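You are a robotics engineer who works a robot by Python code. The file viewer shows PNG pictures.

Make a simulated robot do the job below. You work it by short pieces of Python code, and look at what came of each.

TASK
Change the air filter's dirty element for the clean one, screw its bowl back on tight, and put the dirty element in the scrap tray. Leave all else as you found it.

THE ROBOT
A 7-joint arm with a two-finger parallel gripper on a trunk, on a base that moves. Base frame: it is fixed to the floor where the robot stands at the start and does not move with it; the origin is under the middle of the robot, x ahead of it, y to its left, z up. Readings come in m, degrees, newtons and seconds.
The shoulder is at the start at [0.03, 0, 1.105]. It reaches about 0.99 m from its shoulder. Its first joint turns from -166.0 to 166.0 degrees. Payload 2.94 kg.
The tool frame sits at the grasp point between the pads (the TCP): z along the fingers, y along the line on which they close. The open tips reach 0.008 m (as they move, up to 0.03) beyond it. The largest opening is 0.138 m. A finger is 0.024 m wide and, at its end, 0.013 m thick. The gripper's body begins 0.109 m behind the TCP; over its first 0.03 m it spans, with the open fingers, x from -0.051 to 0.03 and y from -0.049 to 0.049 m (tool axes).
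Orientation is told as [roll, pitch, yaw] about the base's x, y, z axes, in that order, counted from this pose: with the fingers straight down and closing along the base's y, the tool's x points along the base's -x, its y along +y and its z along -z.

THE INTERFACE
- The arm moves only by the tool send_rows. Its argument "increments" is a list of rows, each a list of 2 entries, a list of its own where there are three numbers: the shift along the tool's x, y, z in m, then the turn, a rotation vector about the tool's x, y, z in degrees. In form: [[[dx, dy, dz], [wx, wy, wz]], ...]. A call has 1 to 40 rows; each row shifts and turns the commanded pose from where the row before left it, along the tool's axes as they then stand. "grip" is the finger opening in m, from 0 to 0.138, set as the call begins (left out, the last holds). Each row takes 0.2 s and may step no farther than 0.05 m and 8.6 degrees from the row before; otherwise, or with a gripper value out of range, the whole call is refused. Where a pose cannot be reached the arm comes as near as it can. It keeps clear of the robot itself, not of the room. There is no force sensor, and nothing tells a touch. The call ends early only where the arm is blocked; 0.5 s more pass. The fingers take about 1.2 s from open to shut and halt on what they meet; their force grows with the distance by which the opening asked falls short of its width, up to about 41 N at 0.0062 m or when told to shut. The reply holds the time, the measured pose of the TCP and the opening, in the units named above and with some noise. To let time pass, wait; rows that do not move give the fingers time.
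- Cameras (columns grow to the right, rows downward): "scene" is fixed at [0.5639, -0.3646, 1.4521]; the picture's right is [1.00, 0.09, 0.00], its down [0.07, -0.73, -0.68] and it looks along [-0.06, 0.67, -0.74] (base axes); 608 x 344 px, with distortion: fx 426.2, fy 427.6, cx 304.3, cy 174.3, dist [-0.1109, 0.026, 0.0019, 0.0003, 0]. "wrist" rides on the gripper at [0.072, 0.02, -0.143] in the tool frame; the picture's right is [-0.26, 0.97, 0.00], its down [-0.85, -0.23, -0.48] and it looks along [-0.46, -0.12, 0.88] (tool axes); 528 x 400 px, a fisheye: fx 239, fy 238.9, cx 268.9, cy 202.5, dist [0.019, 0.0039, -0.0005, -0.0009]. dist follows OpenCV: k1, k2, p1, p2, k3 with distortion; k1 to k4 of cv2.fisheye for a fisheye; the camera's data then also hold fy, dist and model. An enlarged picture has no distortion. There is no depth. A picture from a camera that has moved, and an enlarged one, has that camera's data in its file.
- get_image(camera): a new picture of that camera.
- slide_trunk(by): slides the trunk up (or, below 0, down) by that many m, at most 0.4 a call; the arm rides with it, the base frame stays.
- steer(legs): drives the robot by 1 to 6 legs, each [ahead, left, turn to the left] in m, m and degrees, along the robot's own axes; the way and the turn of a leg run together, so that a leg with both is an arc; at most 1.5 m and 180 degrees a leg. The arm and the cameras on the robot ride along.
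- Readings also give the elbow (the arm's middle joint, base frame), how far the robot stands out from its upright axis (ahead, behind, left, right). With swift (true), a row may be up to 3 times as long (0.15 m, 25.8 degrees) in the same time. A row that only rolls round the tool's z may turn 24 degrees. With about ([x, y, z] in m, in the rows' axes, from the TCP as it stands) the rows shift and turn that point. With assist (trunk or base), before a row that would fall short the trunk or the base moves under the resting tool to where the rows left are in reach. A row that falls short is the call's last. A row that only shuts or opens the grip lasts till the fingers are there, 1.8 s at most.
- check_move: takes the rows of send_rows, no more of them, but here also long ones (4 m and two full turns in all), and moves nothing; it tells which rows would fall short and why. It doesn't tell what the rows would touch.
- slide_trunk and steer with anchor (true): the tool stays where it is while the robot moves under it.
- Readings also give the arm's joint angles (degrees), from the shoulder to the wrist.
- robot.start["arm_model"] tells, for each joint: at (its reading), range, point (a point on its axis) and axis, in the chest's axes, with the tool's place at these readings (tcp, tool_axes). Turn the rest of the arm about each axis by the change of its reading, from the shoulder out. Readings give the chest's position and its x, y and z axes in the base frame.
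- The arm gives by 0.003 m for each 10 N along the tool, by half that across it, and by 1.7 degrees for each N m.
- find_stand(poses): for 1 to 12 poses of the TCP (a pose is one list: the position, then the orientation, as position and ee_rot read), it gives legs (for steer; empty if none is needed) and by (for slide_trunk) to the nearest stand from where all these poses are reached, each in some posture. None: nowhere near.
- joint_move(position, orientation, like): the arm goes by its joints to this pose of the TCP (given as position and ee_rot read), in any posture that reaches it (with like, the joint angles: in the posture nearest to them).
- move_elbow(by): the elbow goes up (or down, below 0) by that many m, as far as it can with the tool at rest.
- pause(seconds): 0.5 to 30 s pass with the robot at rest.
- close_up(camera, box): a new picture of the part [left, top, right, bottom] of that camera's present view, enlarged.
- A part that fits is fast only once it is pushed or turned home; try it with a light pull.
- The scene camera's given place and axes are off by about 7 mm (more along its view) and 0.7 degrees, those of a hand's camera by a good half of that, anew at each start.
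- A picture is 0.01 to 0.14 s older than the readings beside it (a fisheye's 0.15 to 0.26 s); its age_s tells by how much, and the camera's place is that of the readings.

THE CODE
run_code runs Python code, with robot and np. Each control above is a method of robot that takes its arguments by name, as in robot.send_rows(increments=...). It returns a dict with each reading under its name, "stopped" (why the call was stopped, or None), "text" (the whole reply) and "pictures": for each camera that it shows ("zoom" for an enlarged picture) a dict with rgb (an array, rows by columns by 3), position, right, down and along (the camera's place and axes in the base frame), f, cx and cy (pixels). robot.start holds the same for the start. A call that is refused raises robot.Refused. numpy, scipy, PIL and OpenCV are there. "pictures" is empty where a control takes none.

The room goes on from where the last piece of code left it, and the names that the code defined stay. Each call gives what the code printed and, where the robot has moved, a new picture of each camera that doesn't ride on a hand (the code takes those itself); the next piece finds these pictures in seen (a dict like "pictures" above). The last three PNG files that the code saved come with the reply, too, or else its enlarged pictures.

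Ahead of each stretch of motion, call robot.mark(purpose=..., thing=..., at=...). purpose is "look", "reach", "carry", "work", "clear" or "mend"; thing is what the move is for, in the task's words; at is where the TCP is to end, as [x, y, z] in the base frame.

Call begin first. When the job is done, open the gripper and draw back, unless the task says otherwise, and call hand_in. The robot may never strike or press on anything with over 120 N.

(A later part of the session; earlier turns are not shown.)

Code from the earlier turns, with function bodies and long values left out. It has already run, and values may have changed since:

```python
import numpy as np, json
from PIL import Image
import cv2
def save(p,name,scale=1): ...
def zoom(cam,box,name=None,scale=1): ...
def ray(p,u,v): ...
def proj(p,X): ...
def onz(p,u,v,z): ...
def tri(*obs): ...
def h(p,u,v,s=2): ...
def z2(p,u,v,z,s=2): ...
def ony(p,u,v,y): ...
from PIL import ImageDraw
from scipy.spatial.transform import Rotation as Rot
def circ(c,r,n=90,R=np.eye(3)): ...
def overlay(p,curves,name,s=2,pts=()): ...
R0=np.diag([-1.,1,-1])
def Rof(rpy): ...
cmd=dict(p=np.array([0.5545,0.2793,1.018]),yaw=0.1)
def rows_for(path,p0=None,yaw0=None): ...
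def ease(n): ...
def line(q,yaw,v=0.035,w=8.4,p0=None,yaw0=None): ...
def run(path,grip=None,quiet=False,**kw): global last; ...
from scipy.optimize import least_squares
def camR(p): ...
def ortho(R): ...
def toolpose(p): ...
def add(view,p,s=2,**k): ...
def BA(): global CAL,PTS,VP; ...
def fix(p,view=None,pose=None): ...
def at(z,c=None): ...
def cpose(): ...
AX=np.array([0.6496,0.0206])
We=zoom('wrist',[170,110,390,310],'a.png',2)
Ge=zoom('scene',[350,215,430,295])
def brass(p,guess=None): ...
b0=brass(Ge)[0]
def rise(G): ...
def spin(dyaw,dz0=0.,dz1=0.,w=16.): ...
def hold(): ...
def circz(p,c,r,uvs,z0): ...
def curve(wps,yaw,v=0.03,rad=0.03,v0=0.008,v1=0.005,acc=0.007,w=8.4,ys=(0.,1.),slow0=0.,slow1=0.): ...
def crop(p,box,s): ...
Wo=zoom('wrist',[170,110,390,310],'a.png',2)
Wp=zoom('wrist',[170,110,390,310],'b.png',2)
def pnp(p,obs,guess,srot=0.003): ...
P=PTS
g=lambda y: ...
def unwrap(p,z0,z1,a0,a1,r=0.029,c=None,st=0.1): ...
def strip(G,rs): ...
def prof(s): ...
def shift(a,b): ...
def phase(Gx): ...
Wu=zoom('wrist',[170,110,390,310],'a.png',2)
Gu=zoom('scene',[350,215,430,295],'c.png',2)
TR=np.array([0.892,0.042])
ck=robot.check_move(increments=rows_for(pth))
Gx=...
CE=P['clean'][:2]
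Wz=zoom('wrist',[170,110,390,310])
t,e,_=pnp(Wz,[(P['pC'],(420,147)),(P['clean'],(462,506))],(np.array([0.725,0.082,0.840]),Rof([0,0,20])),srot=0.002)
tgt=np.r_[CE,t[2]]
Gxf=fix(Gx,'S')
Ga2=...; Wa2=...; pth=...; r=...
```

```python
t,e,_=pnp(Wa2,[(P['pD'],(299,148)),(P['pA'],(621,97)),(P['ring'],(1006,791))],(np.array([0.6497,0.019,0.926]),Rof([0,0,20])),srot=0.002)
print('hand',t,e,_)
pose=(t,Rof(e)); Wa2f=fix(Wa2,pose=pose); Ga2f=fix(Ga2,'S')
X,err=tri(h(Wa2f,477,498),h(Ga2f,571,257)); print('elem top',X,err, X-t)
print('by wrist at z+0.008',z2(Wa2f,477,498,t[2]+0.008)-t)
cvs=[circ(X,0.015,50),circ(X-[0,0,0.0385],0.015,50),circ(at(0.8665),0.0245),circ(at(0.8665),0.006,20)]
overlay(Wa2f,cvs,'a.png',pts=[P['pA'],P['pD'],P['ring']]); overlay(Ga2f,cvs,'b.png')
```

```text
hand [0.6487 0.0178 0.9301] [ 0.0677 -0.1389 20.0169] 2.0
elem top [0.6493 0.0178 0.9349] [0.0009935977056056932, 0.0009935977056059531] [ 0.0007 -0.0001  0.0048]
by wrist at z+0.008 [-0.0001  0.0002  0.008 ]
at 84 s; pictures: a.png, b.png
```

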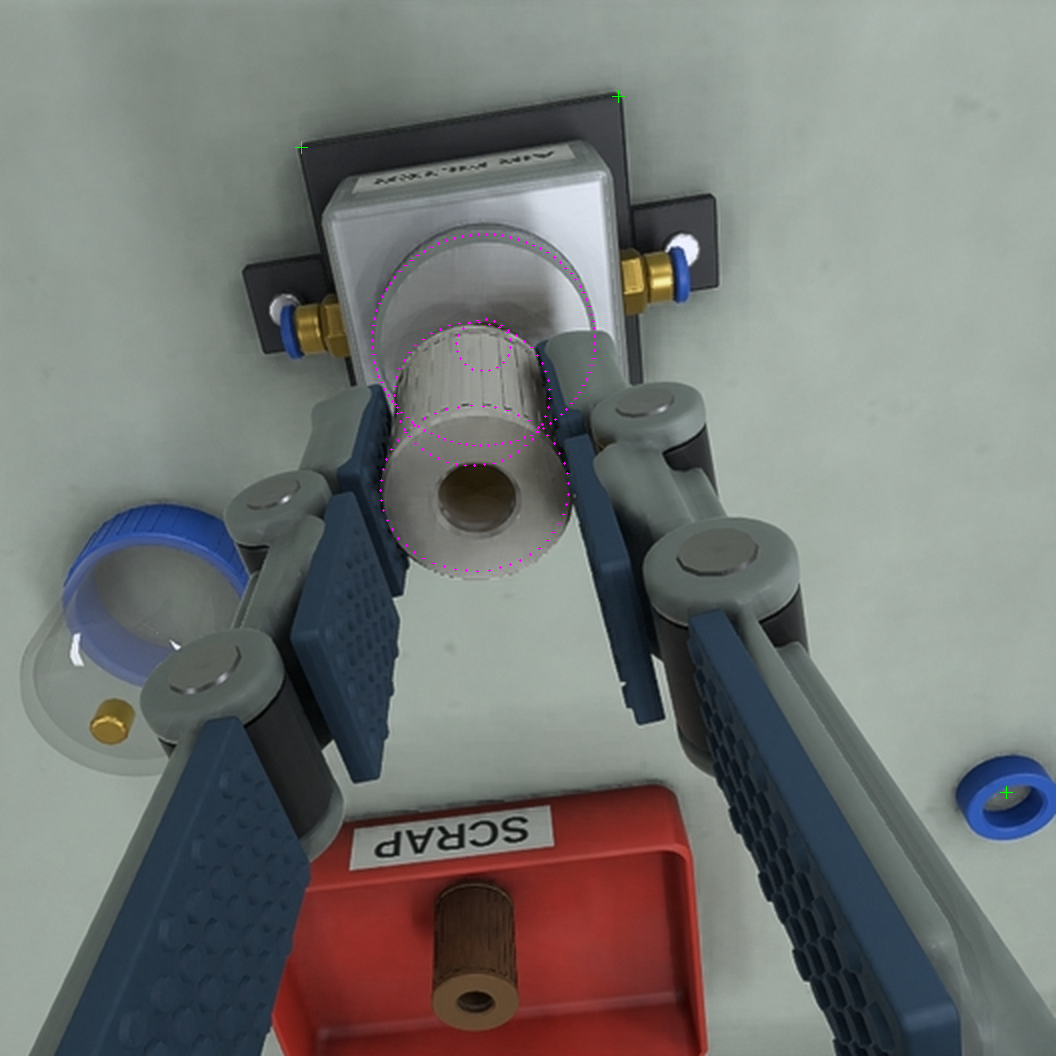

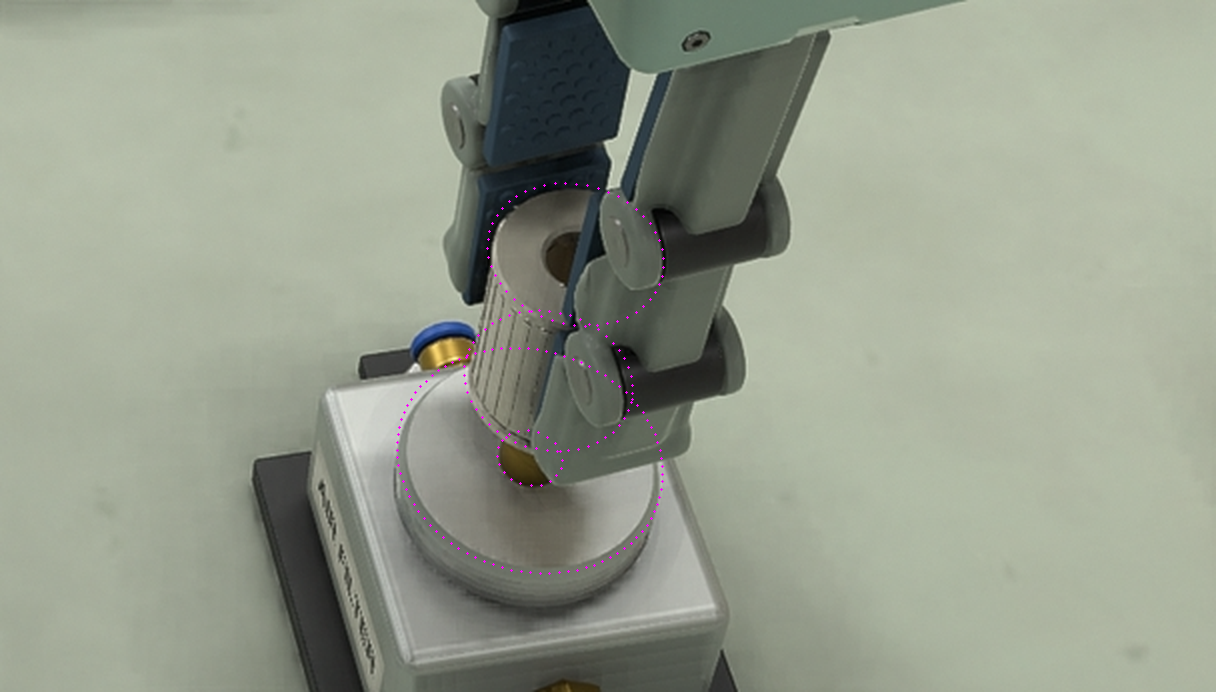

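```python
poseU=(np.array([0.6490,0.0205,0.8972]),Rof([0,0,19.9])); Wuf=fix(Wu,pose=poseU)
refs=[((265,172),0.8152),((624,115),0.8152),((205,305),0.8125),((729,224),0.8125),((732,323),0.8125),((228,396),0.8125)]
RP=[z2(Wuf,*uv,z) for uv,z in refs]
dirtyTop=z2(Wuf,478,503,0.9052); print('dirty top by wrist',dirtyTop)
t,e,_=pnp(Wa2,list(zip(RP,[(299,148),(621,97),(243,269),(716,196),(719,287),(263,352)])),(np.array([0.6497,0.019,0.926]),Rof([0,0,20])),srot=0.0005)
print('hand',t,e,_)
Wa2f=fix(Wa2,pose=(t,Rof(e)))
X,err=tri(h(Wa2f,477,498),h(Ga2f,572,258)); print('elem top',X,err, X-t)
Xw=z2(Wa2f,477,498,t[2]+0.0078); print(Xw,'scene at that z',z2(Ga2f,572,258,Xw[2]))
cvs=[circ(Xw,0.015,50),circ(Xw-[0,0,0.0385],0.015,50),circ(at(0.8665),0.0232),circ(at(0.8665),0.006,20)]
overlay(Wa2f,cvs,'a.png',pts=RP); overlay(Ga2f,cvs,'b.png')
```

```text
dirty top by wrist [0.6498 0.021  0.9052]
hand [0.6496 0.0171 0.9264] [-0.0016 -0.0003 20.0251] 0.8
elem top [0.6489 0.0172 0.9348] [0.00033263787845843397, 0.00033263787845848856] [-0.0006  0.      0.0084]
[0.6496 0.0174 0.9342] scene at that z [0.6488 0.0173 0.9342]
at 84 s; pictures: a.png, b.png
```

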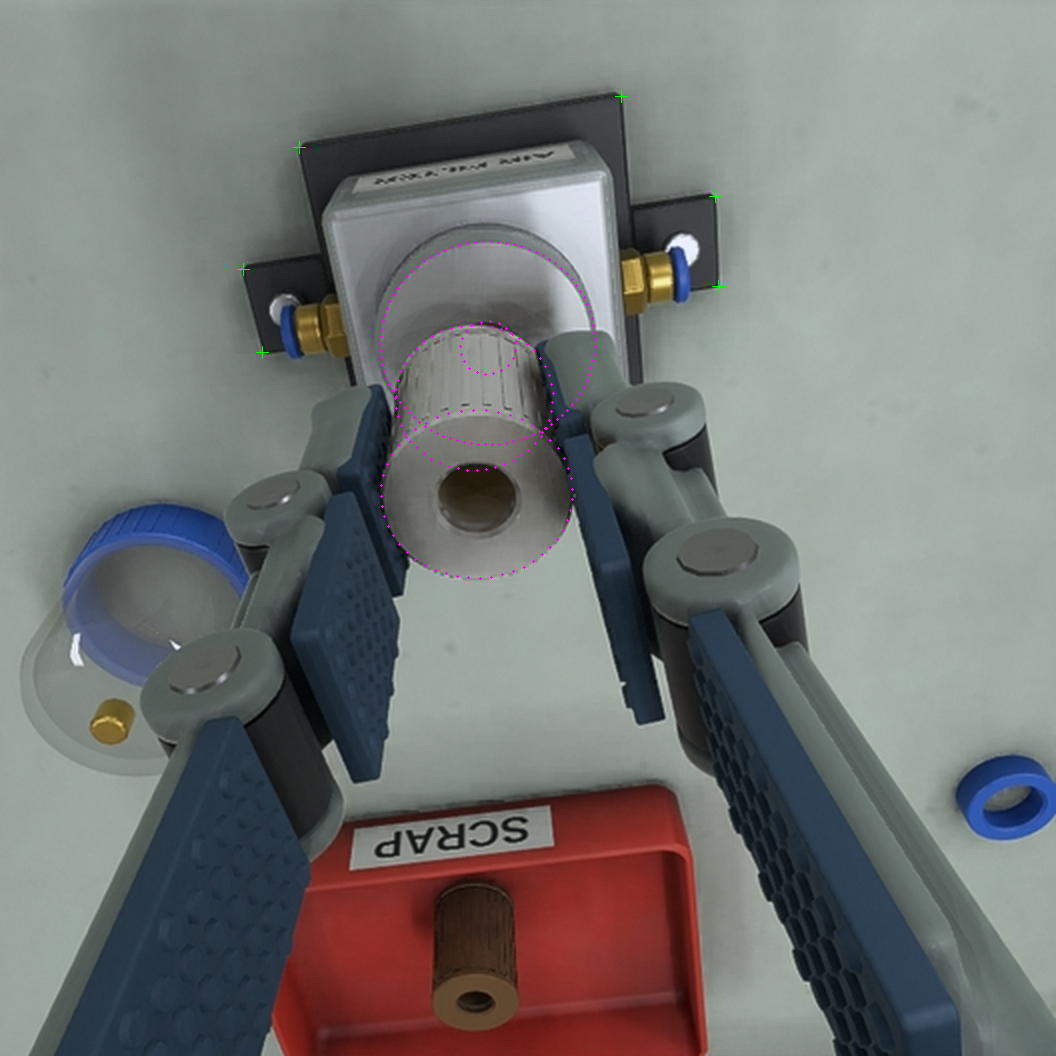

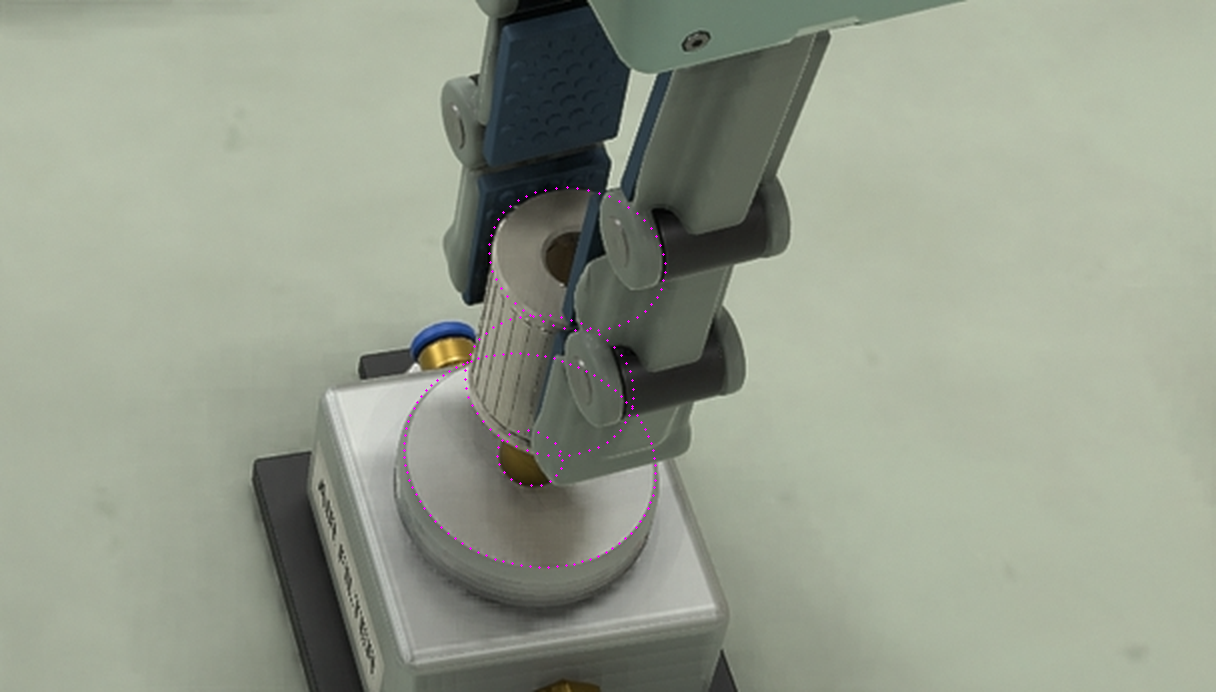

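```python
cmd['p']=np.array([0.6496,0.0174,0.9264])
robot.mark(purpose='carry',thing="clean element",at=[0.6496,0.0206,0.897])
q=np.array([0.6496,0.0206,0.9185])
r=run([(np.array([0.6496,0.0194,0.9235]),20),(np.array([0.6496,0.0206,0.9205]),20),(q,20),(q,20),(q,20)])
Wa3=zoom('wrist',[170,110,390,310]); Ga3=zoom('scene',[350,200,430,280])
def track(pa,pb,uvs,guess=None,half=9,search=14):
    A=cv2.resize(cv2.cvtColor(pa['rgb'],cv2.COLOR_RGB2GRAY),None,fx=4,fy=4,interpolation=cv2.INTER_CUBIC)
    Bm=cv2.resize(cv2.cvtColor(pb['rgb'],cv2.COLOR_RGB2GRAY),None,fx=4,fy=4,interpolation=cv2.INTER_CUBIC)
    out=[]
    for i,(u,v) in enumerate(uvs):
        x,y=int(round(u*2)),int(round(v*2)); gu,gv=(u,v) if guess is None else guess[i]; gx,gy=int(round(gu*2)),int(round(gv*2))
        hh=half*2;ss=search*2
        T=A[y-hh:y+hh,x-hh:x+hh]; Sx=Bm[gy-hh-ss:gy+hh+ss,gx-hh-ss:gx+hh+ss]
        m=cv2.matchTemplate(Sx,T,cv2.TM_CCOEFF_NORMED); j=np.unravel_index(m.argmax(),m.shape)
        out.append(((gx+j[1]-ss)/2+(u-x/2),(gy+j[0]-ss)/2+(v-y/2)))
    return out
def locate(W,guess_p,yaw=20):
    g=(np.array(guess_p),Rof([0,0,yaw])); gs=[tuple((proj(fix(W,pose=g),X)[0]+.25)*2) for X in RP]
    uv=track(Wu,W,[a for a,_ in refs],gs)
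    return pnp(W,list(zip(RP,uv)),g,srot=0.0005)
print('check prev',locate(Wa2,[0.6496,0.0171,0.9264]))
t,e,_=locate(Wa3,q); print('hand',t,e,_)
Wa3f=fix(Wa3,pose=(t,Rof(e))); Ga3f=fix(Ga3,'S')
Xw=z2(Wa3f,477,498,t[2]+0.0078); print(Xw)
cvs=[circ(Xw,0.015,50),circ(Xw-[0,0,0.0385],0.015,50),circ(at(0.8665),0.0232),circ(at(0.8665),0.006,20)]
overlay(Wa3f,cvs,'a.png',pts=RP); overlay(Ga3f,cvs,'b.png')
```

```text
t 84.9 stopped None cmd [0.6496 0.0206 0.9185] 20 meas [0.6512, 0.021, 0.9173] [0.0, 0.2, 20.1] w 0.0282 q [31.9, 25.4, 41.1, 118.8, -23.9, 44.3, 4.2] chest [0.2105, 0.0009, 1.105]
check prev (array([0.6494, 0.0172, 0.9274]), array([-0.0005, -0.0004, 19.9345]), np.float64(0.4))
hand [0.6505 0.0211 0.9187] [-0.0003 -0.0002 19.9273] 0.4
[0.6506 0.0214 0.9265]
at 85 s; pictures: scene, a.png, b.png
```

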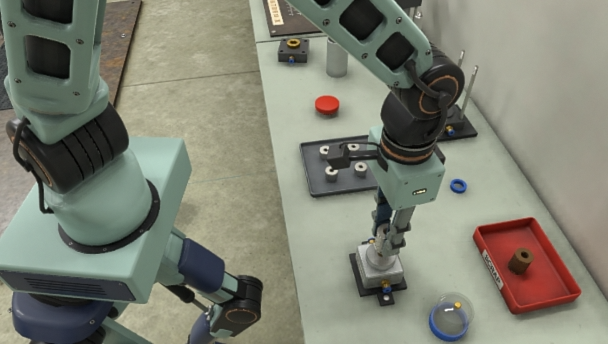

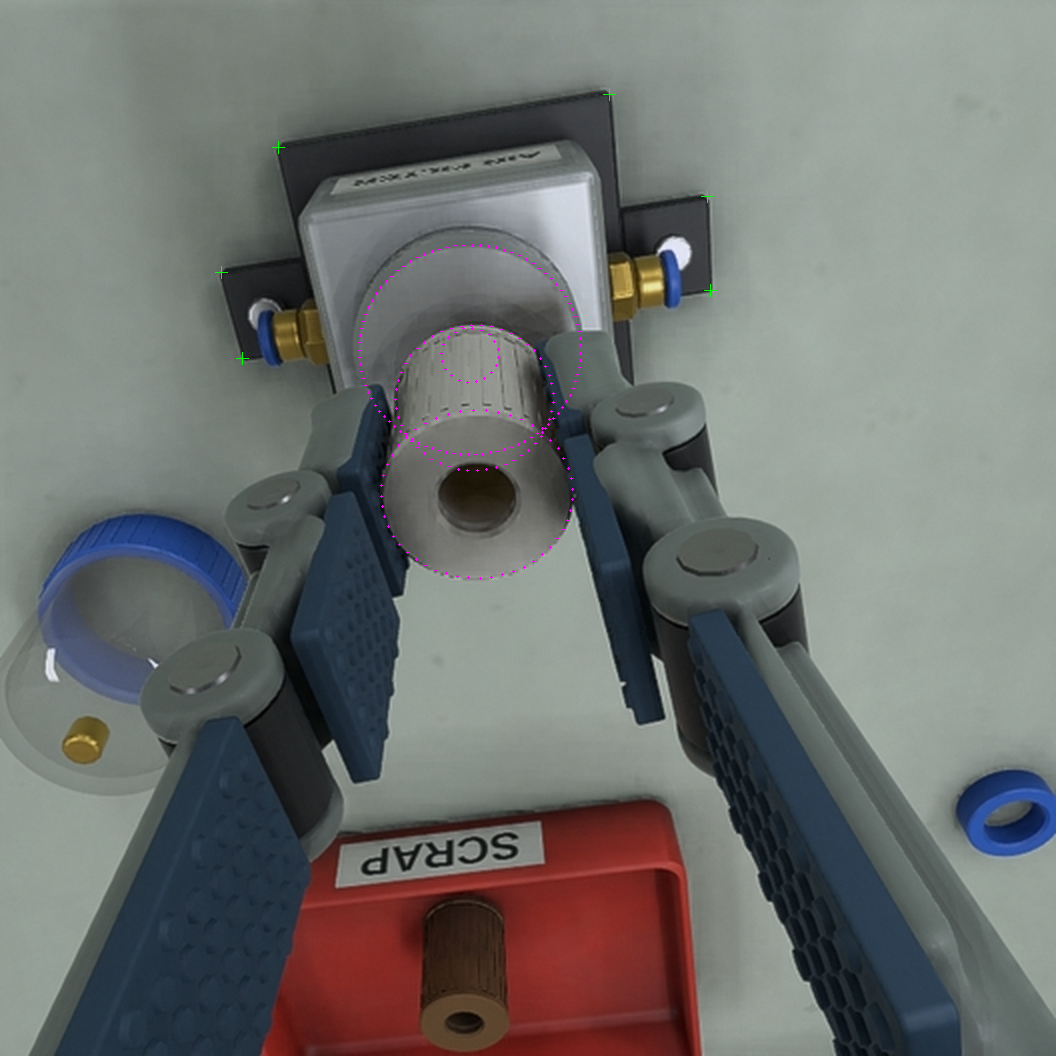

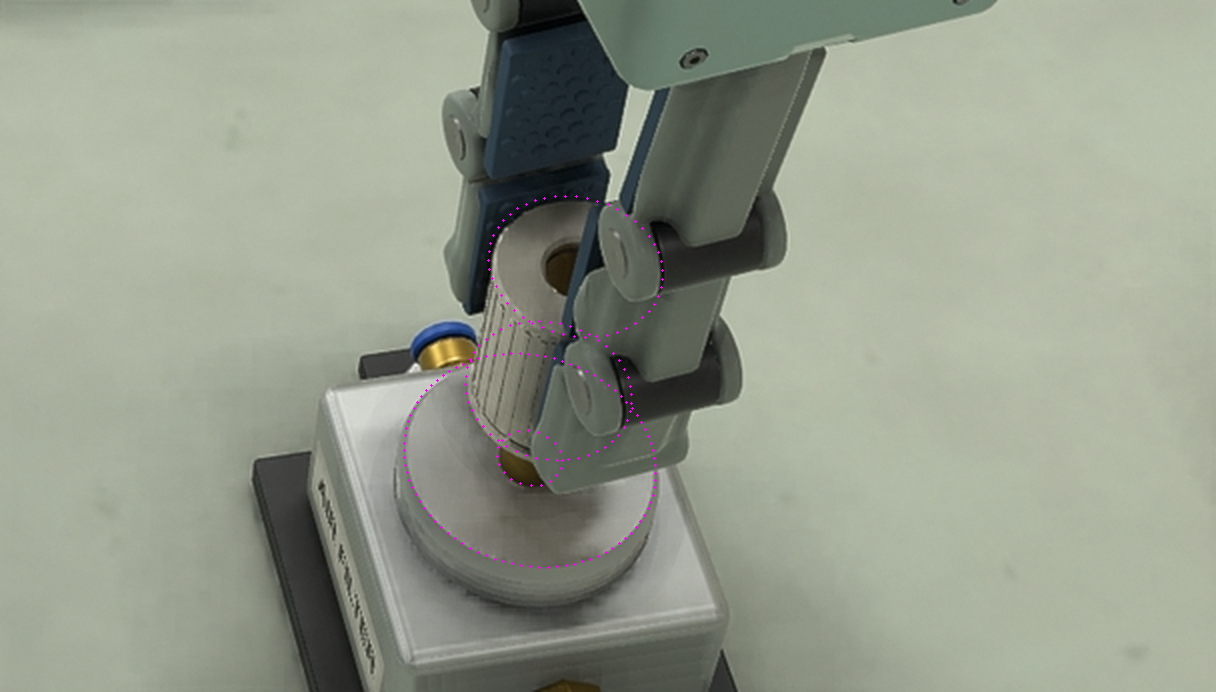

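```python
cmd['p']=np.array([0.6505,0.0210,0.9183])
robot.mark(purpose='work',thing="clean element",at=[0.6496,0.0206,0.897])
pth=[(np.array([0.6496,0.0206,z]),20) for z in (0.917,0.915,0.9125,0.910,0.908,0.908)]
r=run(pth)
Wa4=zoom('wrist',[170,110,390,310]); t,e,_=locate(Wa4,cmd['p']); print('hand',t,e,_, track(Wa3,Wa4,[(477,498)],half=50))
if t[2]<0.9105:
    pth=[(np.array([0.6496,0.0206,z]),20) for z in (0.905,0.902,0.899,0.8965,0.8945,0.893,0.893)]
    r=run(pth)
    Wa5=zoom('wrist',[170,110,390,310],'a.png',2); t,e,_=locate(Wa5,[0.6496,0.0206,0.897]); print('hand',t,e,_, track(Wa3,Wa5,[(477,498)],half=50))
    Ga5=zoom('scene',[350,215,430,295])
    overlay(fix(Ga5,'S'),[circ(P['dirty'],0.015,50)],'b.png'); overlay(fix(Gu,'S'),[circ(P['dirty'],0.015,50)],'c.png')
```

```text
t 86.2 stopped None cmd [0.6496 0.0206 0.908 ] 20 meas [0.6495, 0.022, 0.9075] [-0.1, 0.3, 20.0] w 0.0282 q [30.9, 26.4, 40.0, 119.4, -25.2, 42.8, 5.3] chest [0.2104, 0.0008, 1.105]
hand [0.6492 0.02   0.9088] [ 0.0002 -0.0002 19.902 ] 0.2 [(np.float64(477.0), np.float64(498.0))]
t 87.7 stopped None cmd [0.6496 0.0206 0.893 ] 20 meas [0.6497, 0.0219, 0.8971] [-0.2, 0.0, 20.0] w 0.0282 q [29.9, 27.6, 38.9, 119.7, -26.3, 41.4, 6.1] chest [0.2094, -0.0011, 1.1048]
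hand [0.6494 0.0203 0.8986] [-0.0005  0.     19.9065] 0.3 [(np.float64(477.0), np.float64(498.0))]
at 88 s; pictures: scene, a.png, b.png, c.png
```

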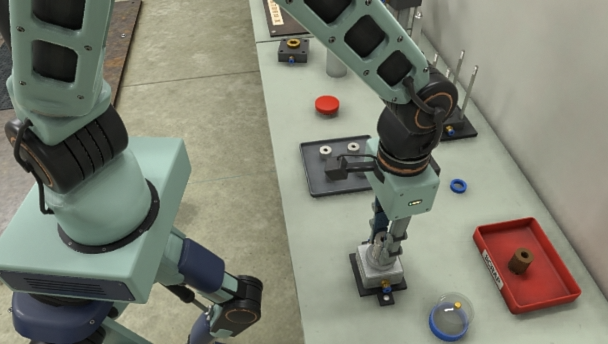

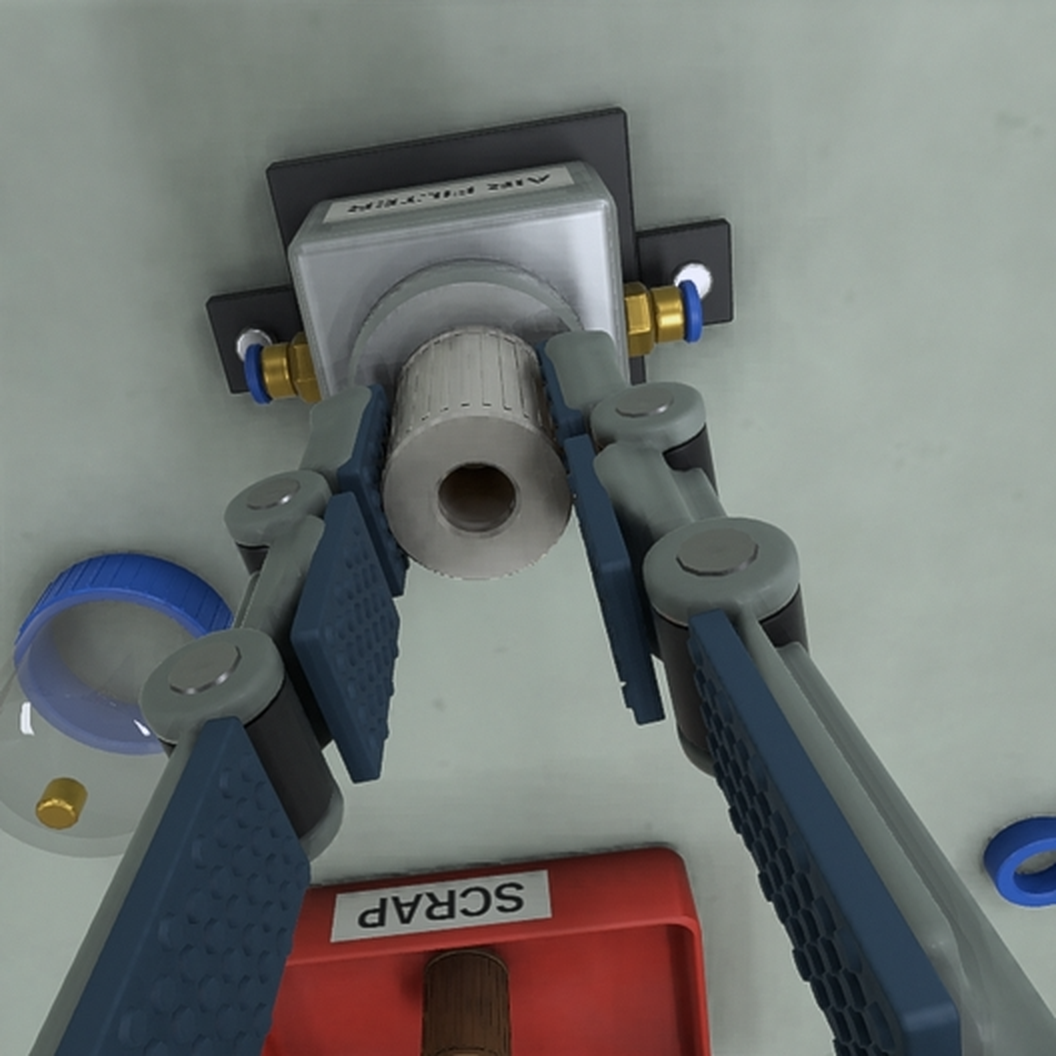

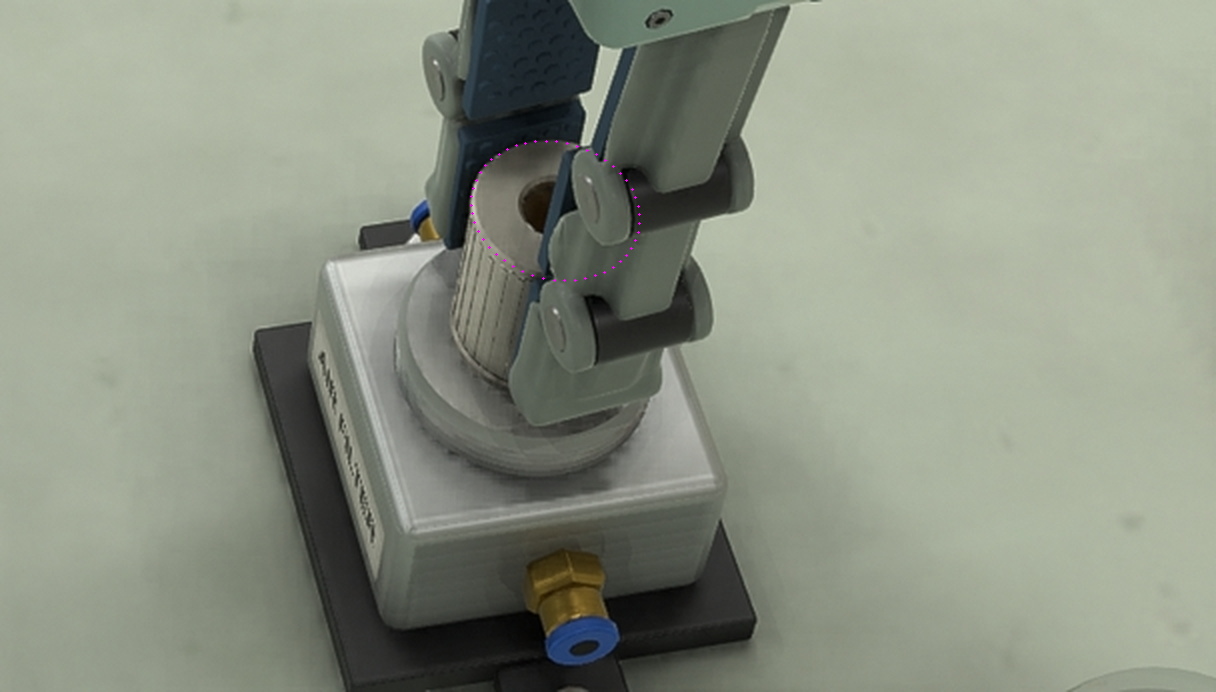

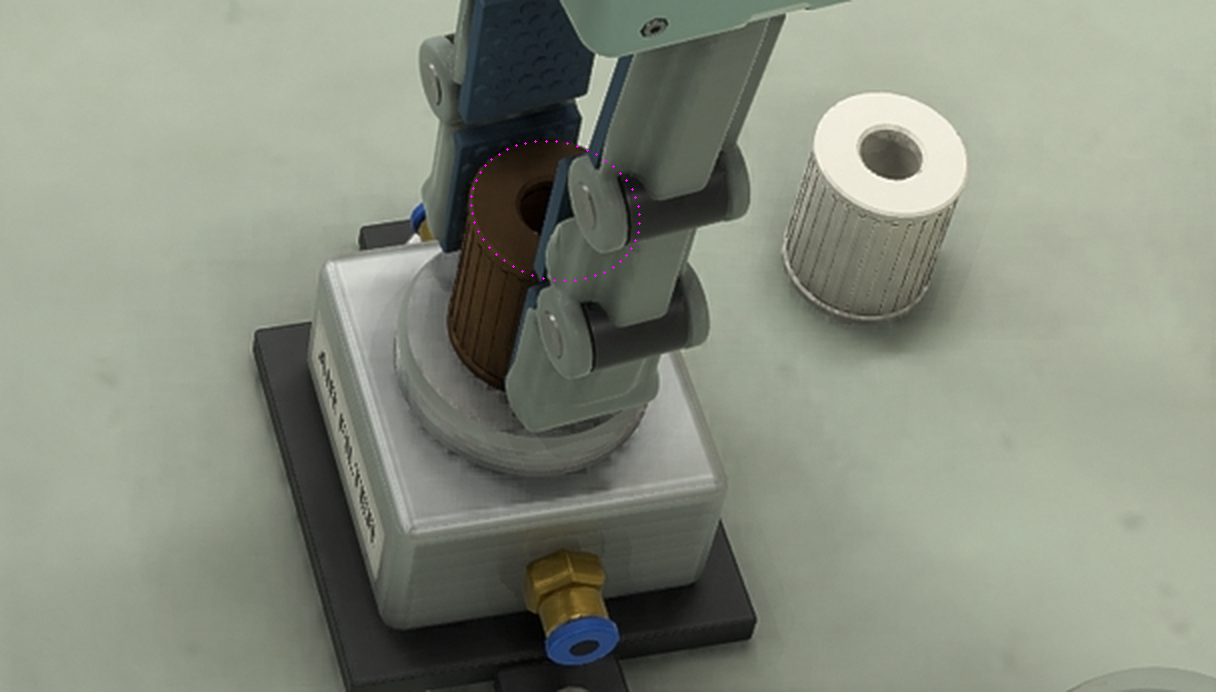

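```python
robot.mark(purpose='work',thing="clean element",at=[0.6496,0.0206,0.899])
pth=[(np.array([0.6496,0.0206,z]),20) for z in (0.896,0.8985,0.8995,0.8995,0.8995)]
r=run(pth)
Wa6=zoom('wrist',[170,110,390,310]); t,e,_=locate(Wa6,[0.6496,0.0206,0.899]); print('hand',t,e,_, track(Wa3,Wa6,[(477,498)],half=50))
Ga6=zoom('scene',[350,215,430,295])
print(track(Ga5,Ga6,[(500,200),(480,340),(657,30)],half=14))
bx=(210,50,310,210)
im=Image.new('RGB',(1500,800))
for i,a in enumerate((Gu,Ga5,Ga6)): im.paste(crop(a,bx,5),(i*500,0))
d=ImageDraw.Draw(im)
for y in (105,200,330,710): d.line([0,y,1500,y],fill=(255,0,255))
im.save('a.png')
```

```text
t 88.8 stopped None cmd [0.6496 0.0206 0.8995] 20 meas [0.6495, 0.0214, 0.8988] [0.1, 0.3, 20.1] w 0.0282 q [30.0, 27.5, 39.0, 119.5, -26.0, 41.8, 5.9] chest [0.2106, -0.0005, 1.1037]
hand [0.6492 0.0202 0.8994] [-0.0002  0.0003 19.8739] 0.3 [(np.float64(477.0), np.float64(498.0))]
[(np.float64(500.0), np.float64(198.0)), (np.float64(481.5), np.float64(338.0)), (np.float64(663.0), np.float64(28.0))]
at 89 s; pictures: scene, a.png
```

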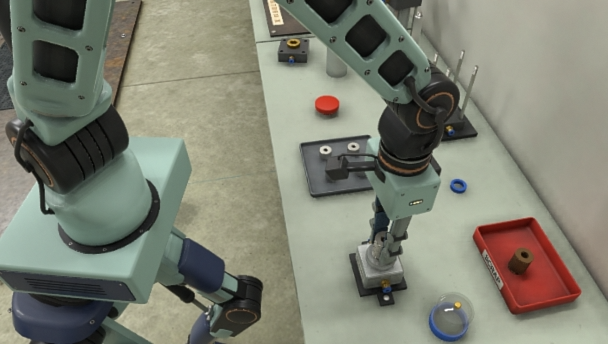

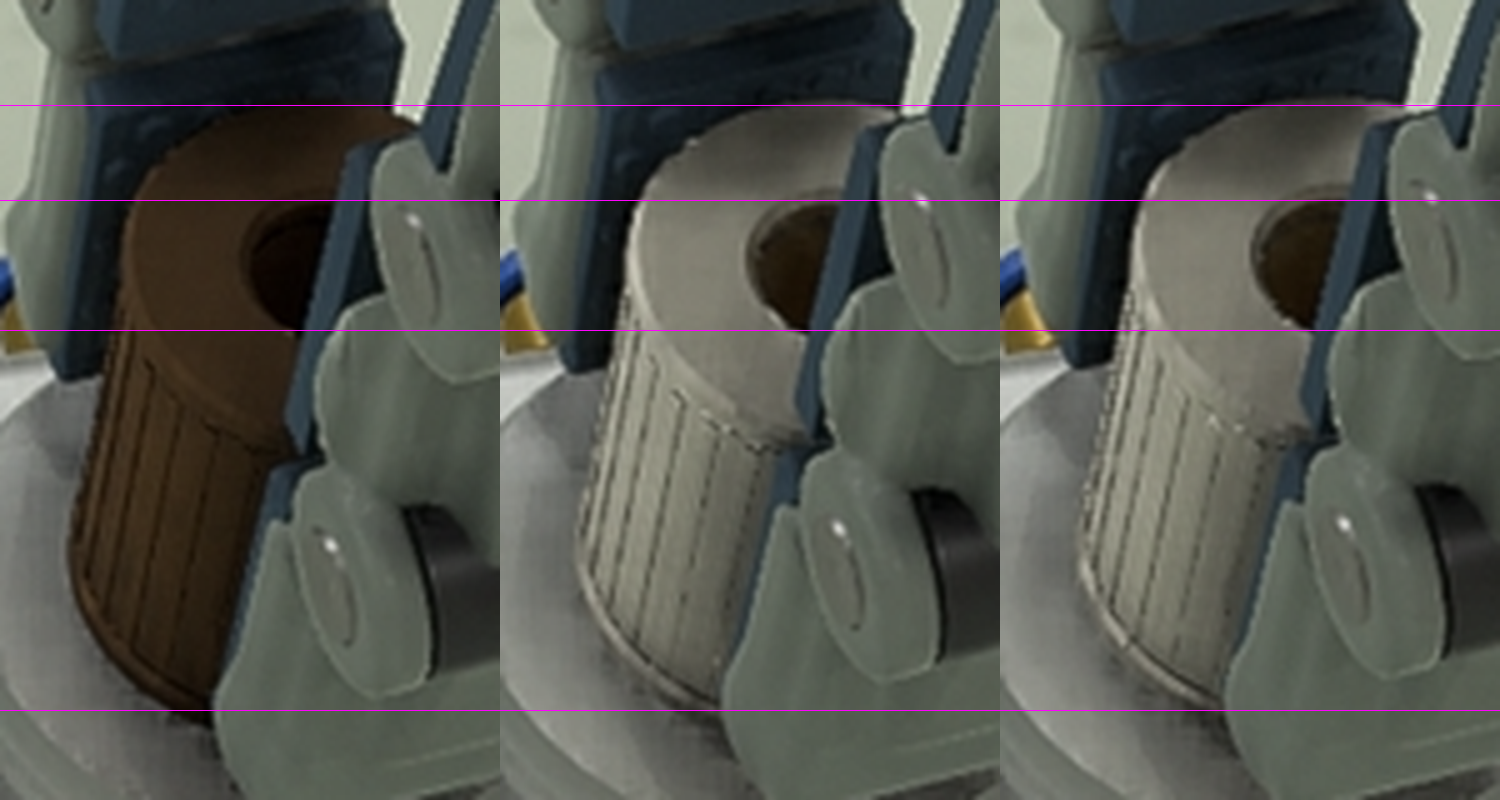

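```python
robot.mark(purpose='work',thing="clean element",at=[0.6494,0.0206,0.897])
pth=[(np.array([0.6494,0.0208,z]),20) for z in (0.897,0.894,0.891,0.889,0.888,0.888,0.888)]
r=run(pth)
Wa7=zoom('wrist',[170,110,390,310]); t,e,_=locate(Wa7,[0.6496,0.0206,0.898]); print('hand',t,e,_, track(Wa3,Wa7,[(477,498)],half=50))
Ga7=zoom('scene',[350,215,430,295])
print(track(Ga5,Ga7,[(500,200),(480,340),(657,30)],half=14))
im=Image.new('RGB',(1500,800))
for i,a in enumerate((Gu,Ga5,Ga7)): im.paste(crop(a,bx,5),(i*500,0))
d=ImageDraw.Draw(im)
for y in (105,200,330,710): d.line([0,y,1500,y],fill=(255,0,255))
im.save('a.png')
```

```text
t 90.3 stopped None cmd [0.6494 0.0208 0.888 ] 20 meas [0.6506, 0.0219, 0.8972] [-0.3, 0.0, 20.1] w 0.0282 q [29.7, 27.7, 38.7, 119.5, -26.3, 41.4, 6.2] chest [0.2087, -0.0007, 1.1047]
hand [0.6496 0.0202 0.8987] [-0.0007  0.0002 19.8885] 0.3 [(np.float64(477.0), np.float64(498.0))]
[(np.float64(500.0), np.float64(200.0)), (np.float64(480.5), np.float64(341.5)), (np.float64(657.0), np.float64(30.0))]
at 90 s; pictures: scene, a.png
```

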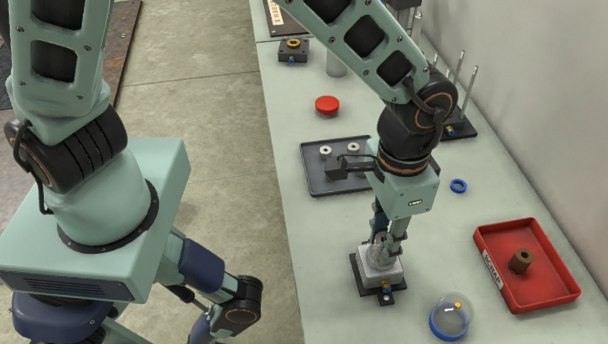

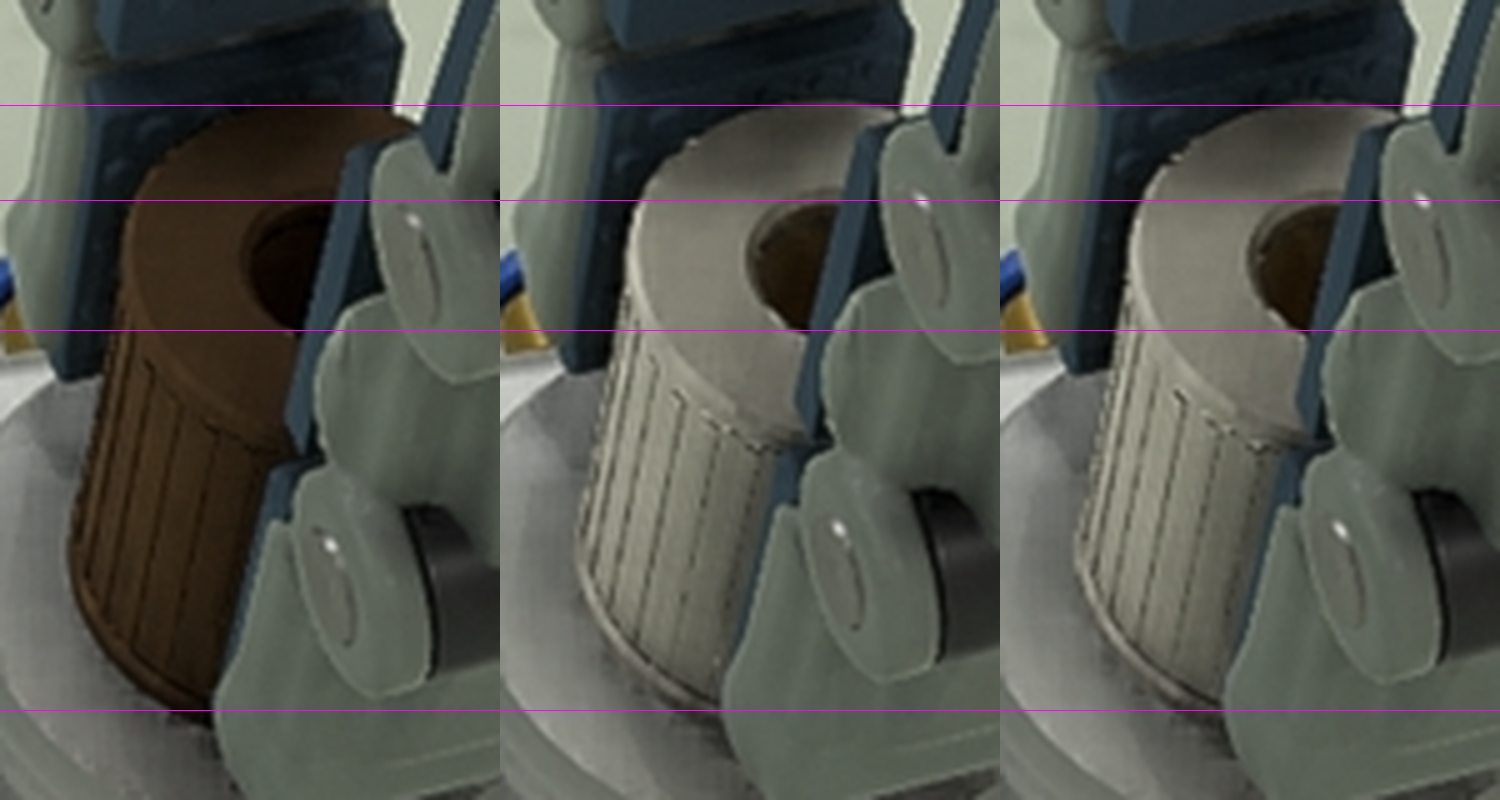

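```python
Gbw=zoom('scene',[410,270,490,344]); Gbwf=fix(Gbw,'S')
bb,_=brass(Gbw,(335,165)); 
# centroid of the whole nub lies about 3 mm under its top
k=onz(fix(Ge,'S'),*b0,0.9175)[:2]-AX
BP=onz(Gbwf,*bb,0.9175-0.854+0.8085)[:2]-k; print('bowl',BP,k, z2(fix(Wa7,pose=(t,Rof(e))),58,808,0.8752))
robot.mark(purpose='clear',thing="clean element",at=[0.6494,0.0206,0.95])
r=run([(np.array([0.6494,0.0206,z]),20) for z in (0.892,0.8955,0.8975)])
r=run(hold(),grip=0.08)
Ga8=zoom('scene',[350,215,430,295],'b.png',2)
cmd['p']=np.array([0.6494,0.0203,0.8978])
robot.mark(purpose='reach',thing="air filter's bowl",at=[float(BP[0]),float(BP[1]),0.837])
pth=curve([[0.6494,0.0203,0.96],[*BP,0.945],[*BP,0.8375]],110,rad=[0.03,0.045],v=0.028,v0=0.008,v1=0.004,ys=(0.06,0.95))
print(len(pth),robot.check_move(increments=rows_for(pth))['text'])
r=run(pth+[pth[-1]]*2)
Wb3=zoom('wrist',[170,110,390,310])
overlay(fix(Wb3,pose=(cmd['p'],Rof([0,0,110]))),[circ([*BP,0.8252],0.029),circ([*BP,0.8085],0.029)],'a.png',pts=[[*BP,0.8752]])
Ga9=zoom('scene',[350,215,430,295])
overlay(fix(Ga9,'S'),[circ(P['dirty'],0.015,50)],'c.png')
```

```text
bowl [ 0.7571 -0.0656] [0.0002 0.0003] [ 0.7563 -0.0669  0.8752]
t 91.1 stopped None cmd [0.6494 0.0206 0.8975] 20 meas [0.6506, 0.0219, 0.8972] [-0.1, 0.1, 19.9] w 0.0282 q [29.8, 27.3, 38.7, 119.8, -26.0, 41.4, 6.0] chest [0.2098, -0.0005, 1.1052]
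t 92.4 stopped None cmd [0.6494 0.0206 0.8975] 20 meas [0.6496, 0.0223, 0.8968] [0.2, 0.0, 20.0] w 0.0796 q [30.0, 27.4, 38.8, 119.8, -25.9, 41.1, 5.7] chest [0.21, -0.0003, 1.1055]
16 every row is in reach
t 96.1 stopped None cmd [ 0.7571 -0.0656  0.8375] 110.0 meas [0.7587, -0.0628, 0.835] [0.1, -0.1, 110.0] w 0.0796 q [40.8, 53.8, 48.7, 96.8, -49.2, 53.3, -82.0] chest [0.21, -0.0002, 1.1056]
at 96 s; pictures: scene, b.png, a.png, c.png
```

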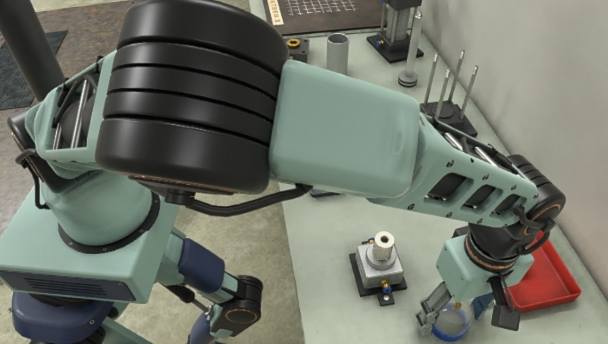

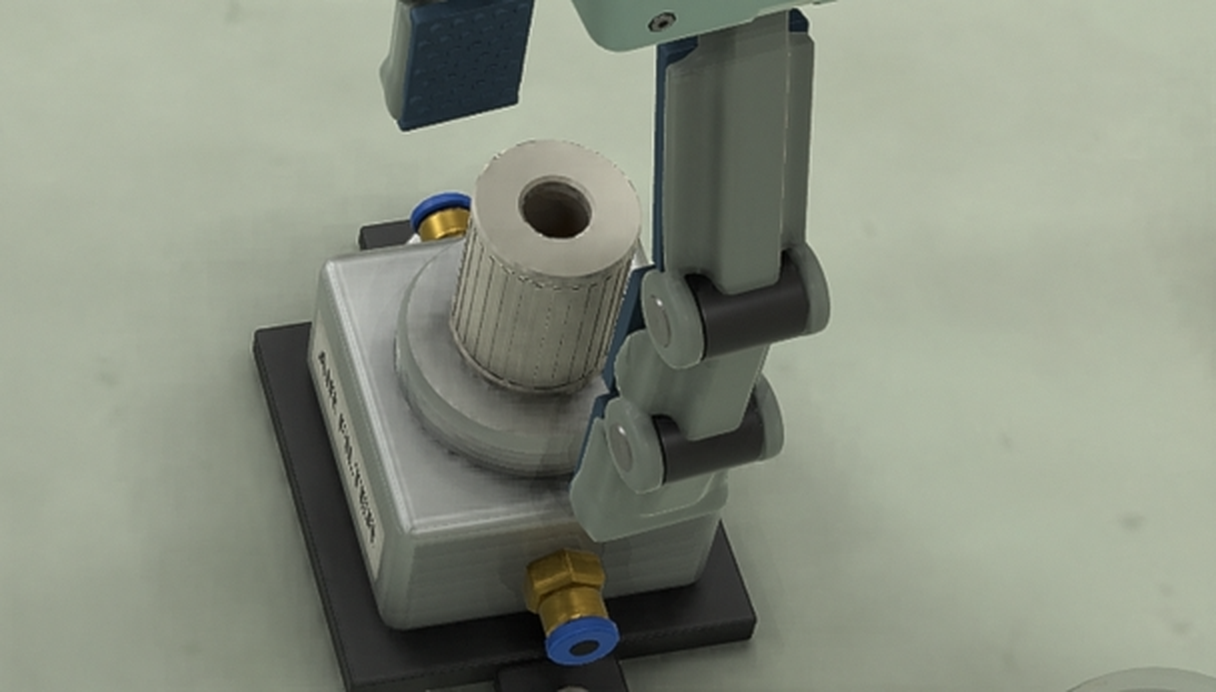

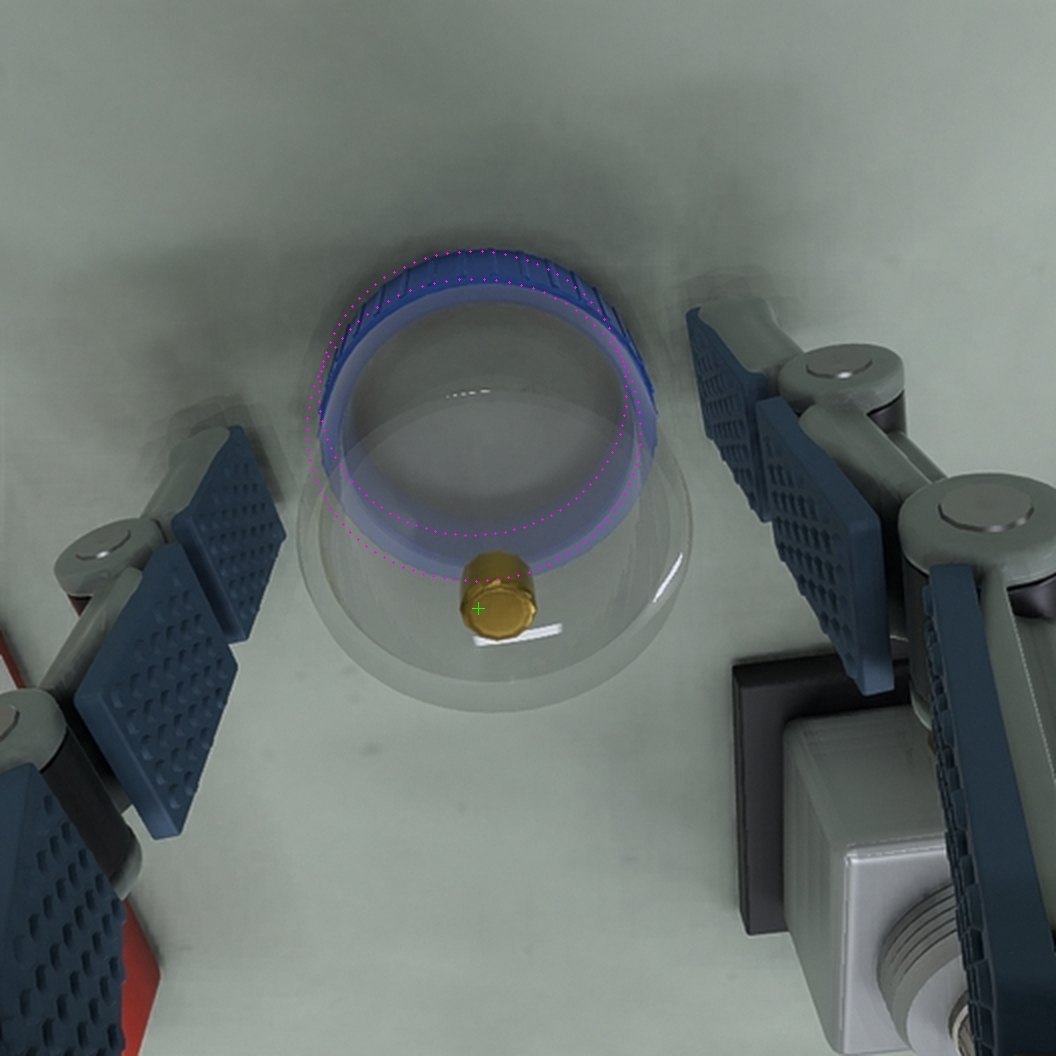

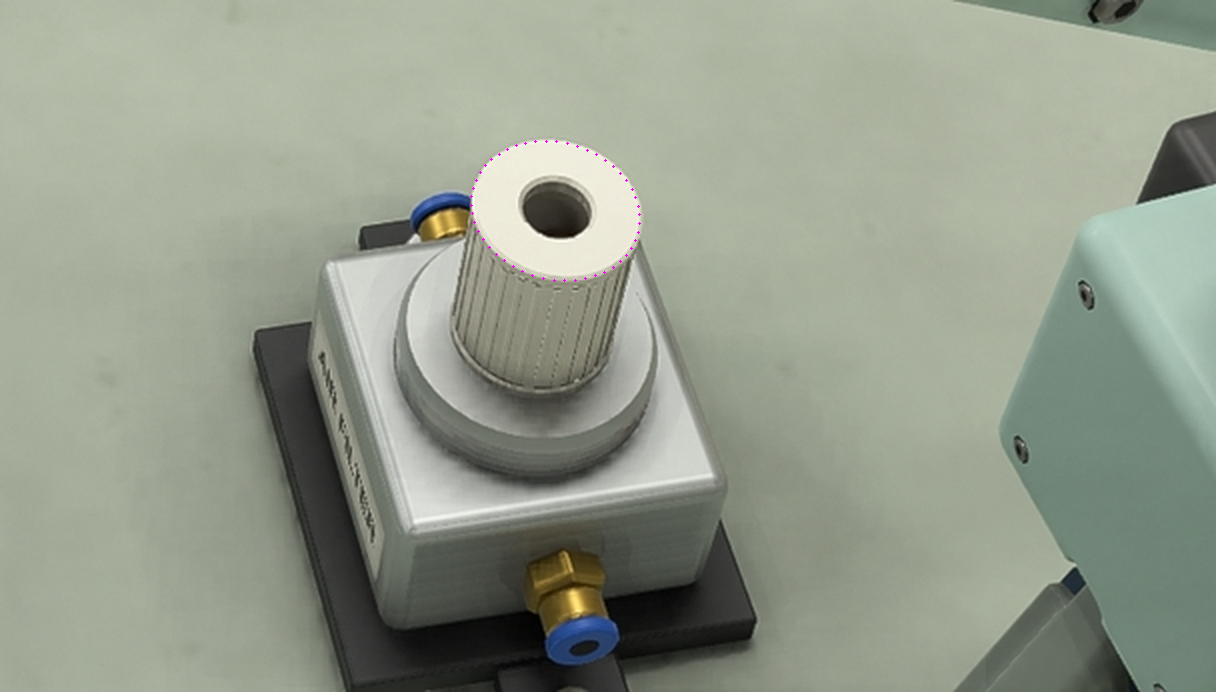

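```python
def bowl_in_hand(W,br,vtop,ul=None,ur=None):
    Wf_=fix(W,pose=(np.zeros(3),R0))  # yaw-0 frame at the TCP
    def res(c):
        bot=(proj(Wf_,circ(c,0.0292,360))+.25)*2; top=(proj(Wf_,circ(c+[0,0,0.0167],0.0292,360))+.25)*2
        r=list((proj(Wf_,c+[0,0,0.0667])[0]+.25)*2-br)+[bot[:,1].min()-vtop]
        if ul is not None: r+=[top[:,0].min()-ul,top[:,0].max()-ur]
        return r
    s=least_squares(res,[0,0,-0.03],x_scale=0.001); return s.x,s.fun.round(1)
print('We',bowl_in_hand(We,(479,601),250),'Wo',bowl_in_hand(Wo,(478,615),250),'Wp',bowl_in_hand(Wp,(481,615),257))
c,f=bowl_in_hand(Wb3,(499,610),249,319,659); print(c,f)
d=Rot.from_euler('z',110,degrees=True).apply([c[0],c[1],0]); print('shift',d)
cmd['p']=np.array([BP[0]-d[0],BP[1]-d[1],0.8085-c[2]])
tgt=np.r_[BP,cmd['p'][2]]
robot.mark(purpose='reach',thing="air filter's bowl",at=list(map(float,tgt)))
r=run([(tgt,110)]*5,grip=0.0)
Wb4=zoom('wrist',[170,110,390,310],'b.png',2)
if 0.054<r['width']<0.06:
    robot.mark(purpose='carry',thing="air filter's bowl",at=[0.6496,0.0206,0.889])
    pth=curve([[*BP,0.968],[0.6496,0.0206,0.968],[0.6496,0.0206,0.945]],200,rad=[0.05,0.02],v=0.025,v0=0.006,v1=0.004,ys=(0.05,1.0))
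    print(len(pth),robot.check_move(increments=rows_for(pth))['text'])
    r=run(pth+[pth[-1]]*2)
    Wb5=zoom('wrist',[170,110,390,310],'a.png',2)
    Gb5=zoom('scene',[340,190,440,300],'c.png',2)
```

```text
We (array([ 0.0006,  0.    , -0.0316]), array([ 0., -0., -0.])) Wo (array([-0.0007,  0.0002, -0.0265]), array([ 0., -0.,  0.])) Wp (array([ 0.0013,  0.0001, -0.0293]), array([ 0.,  0., -0.]))
[-0.      0.0027 -0.0276] [-0.6  0.4 -0.5  0.9 -0.1]
shift [-0.0025 -0.0009  0.    ]
t 97.2 stopped None cmd [ 0.7571 -0.0656  0.8361] 110 meas [0.7566, -0.0635, 0.8351] [0.0, -0.1, 110.0] w 0.0573 q [41.2, 53.5, 48.7, 97.4, -49.2, 53.0, -82.0] chest [0.21, -0.0003, 1.1056]
15 every row is in reach
t 100.7 stopped None cmd [0.6496 0.0206 0.945 ] 200.0 meas [0.6467, 0.0209, 0.9449] [-0.3, 0.2, -160.1] w 0.0573 q [58.1, 46.9, 81.3, 118.6, -52.7, 64.6, -151.2] chest [0.2101, -0.0004, 1.1052]
at 101 s; pictures: scene, b.png, a.png, c.png
```

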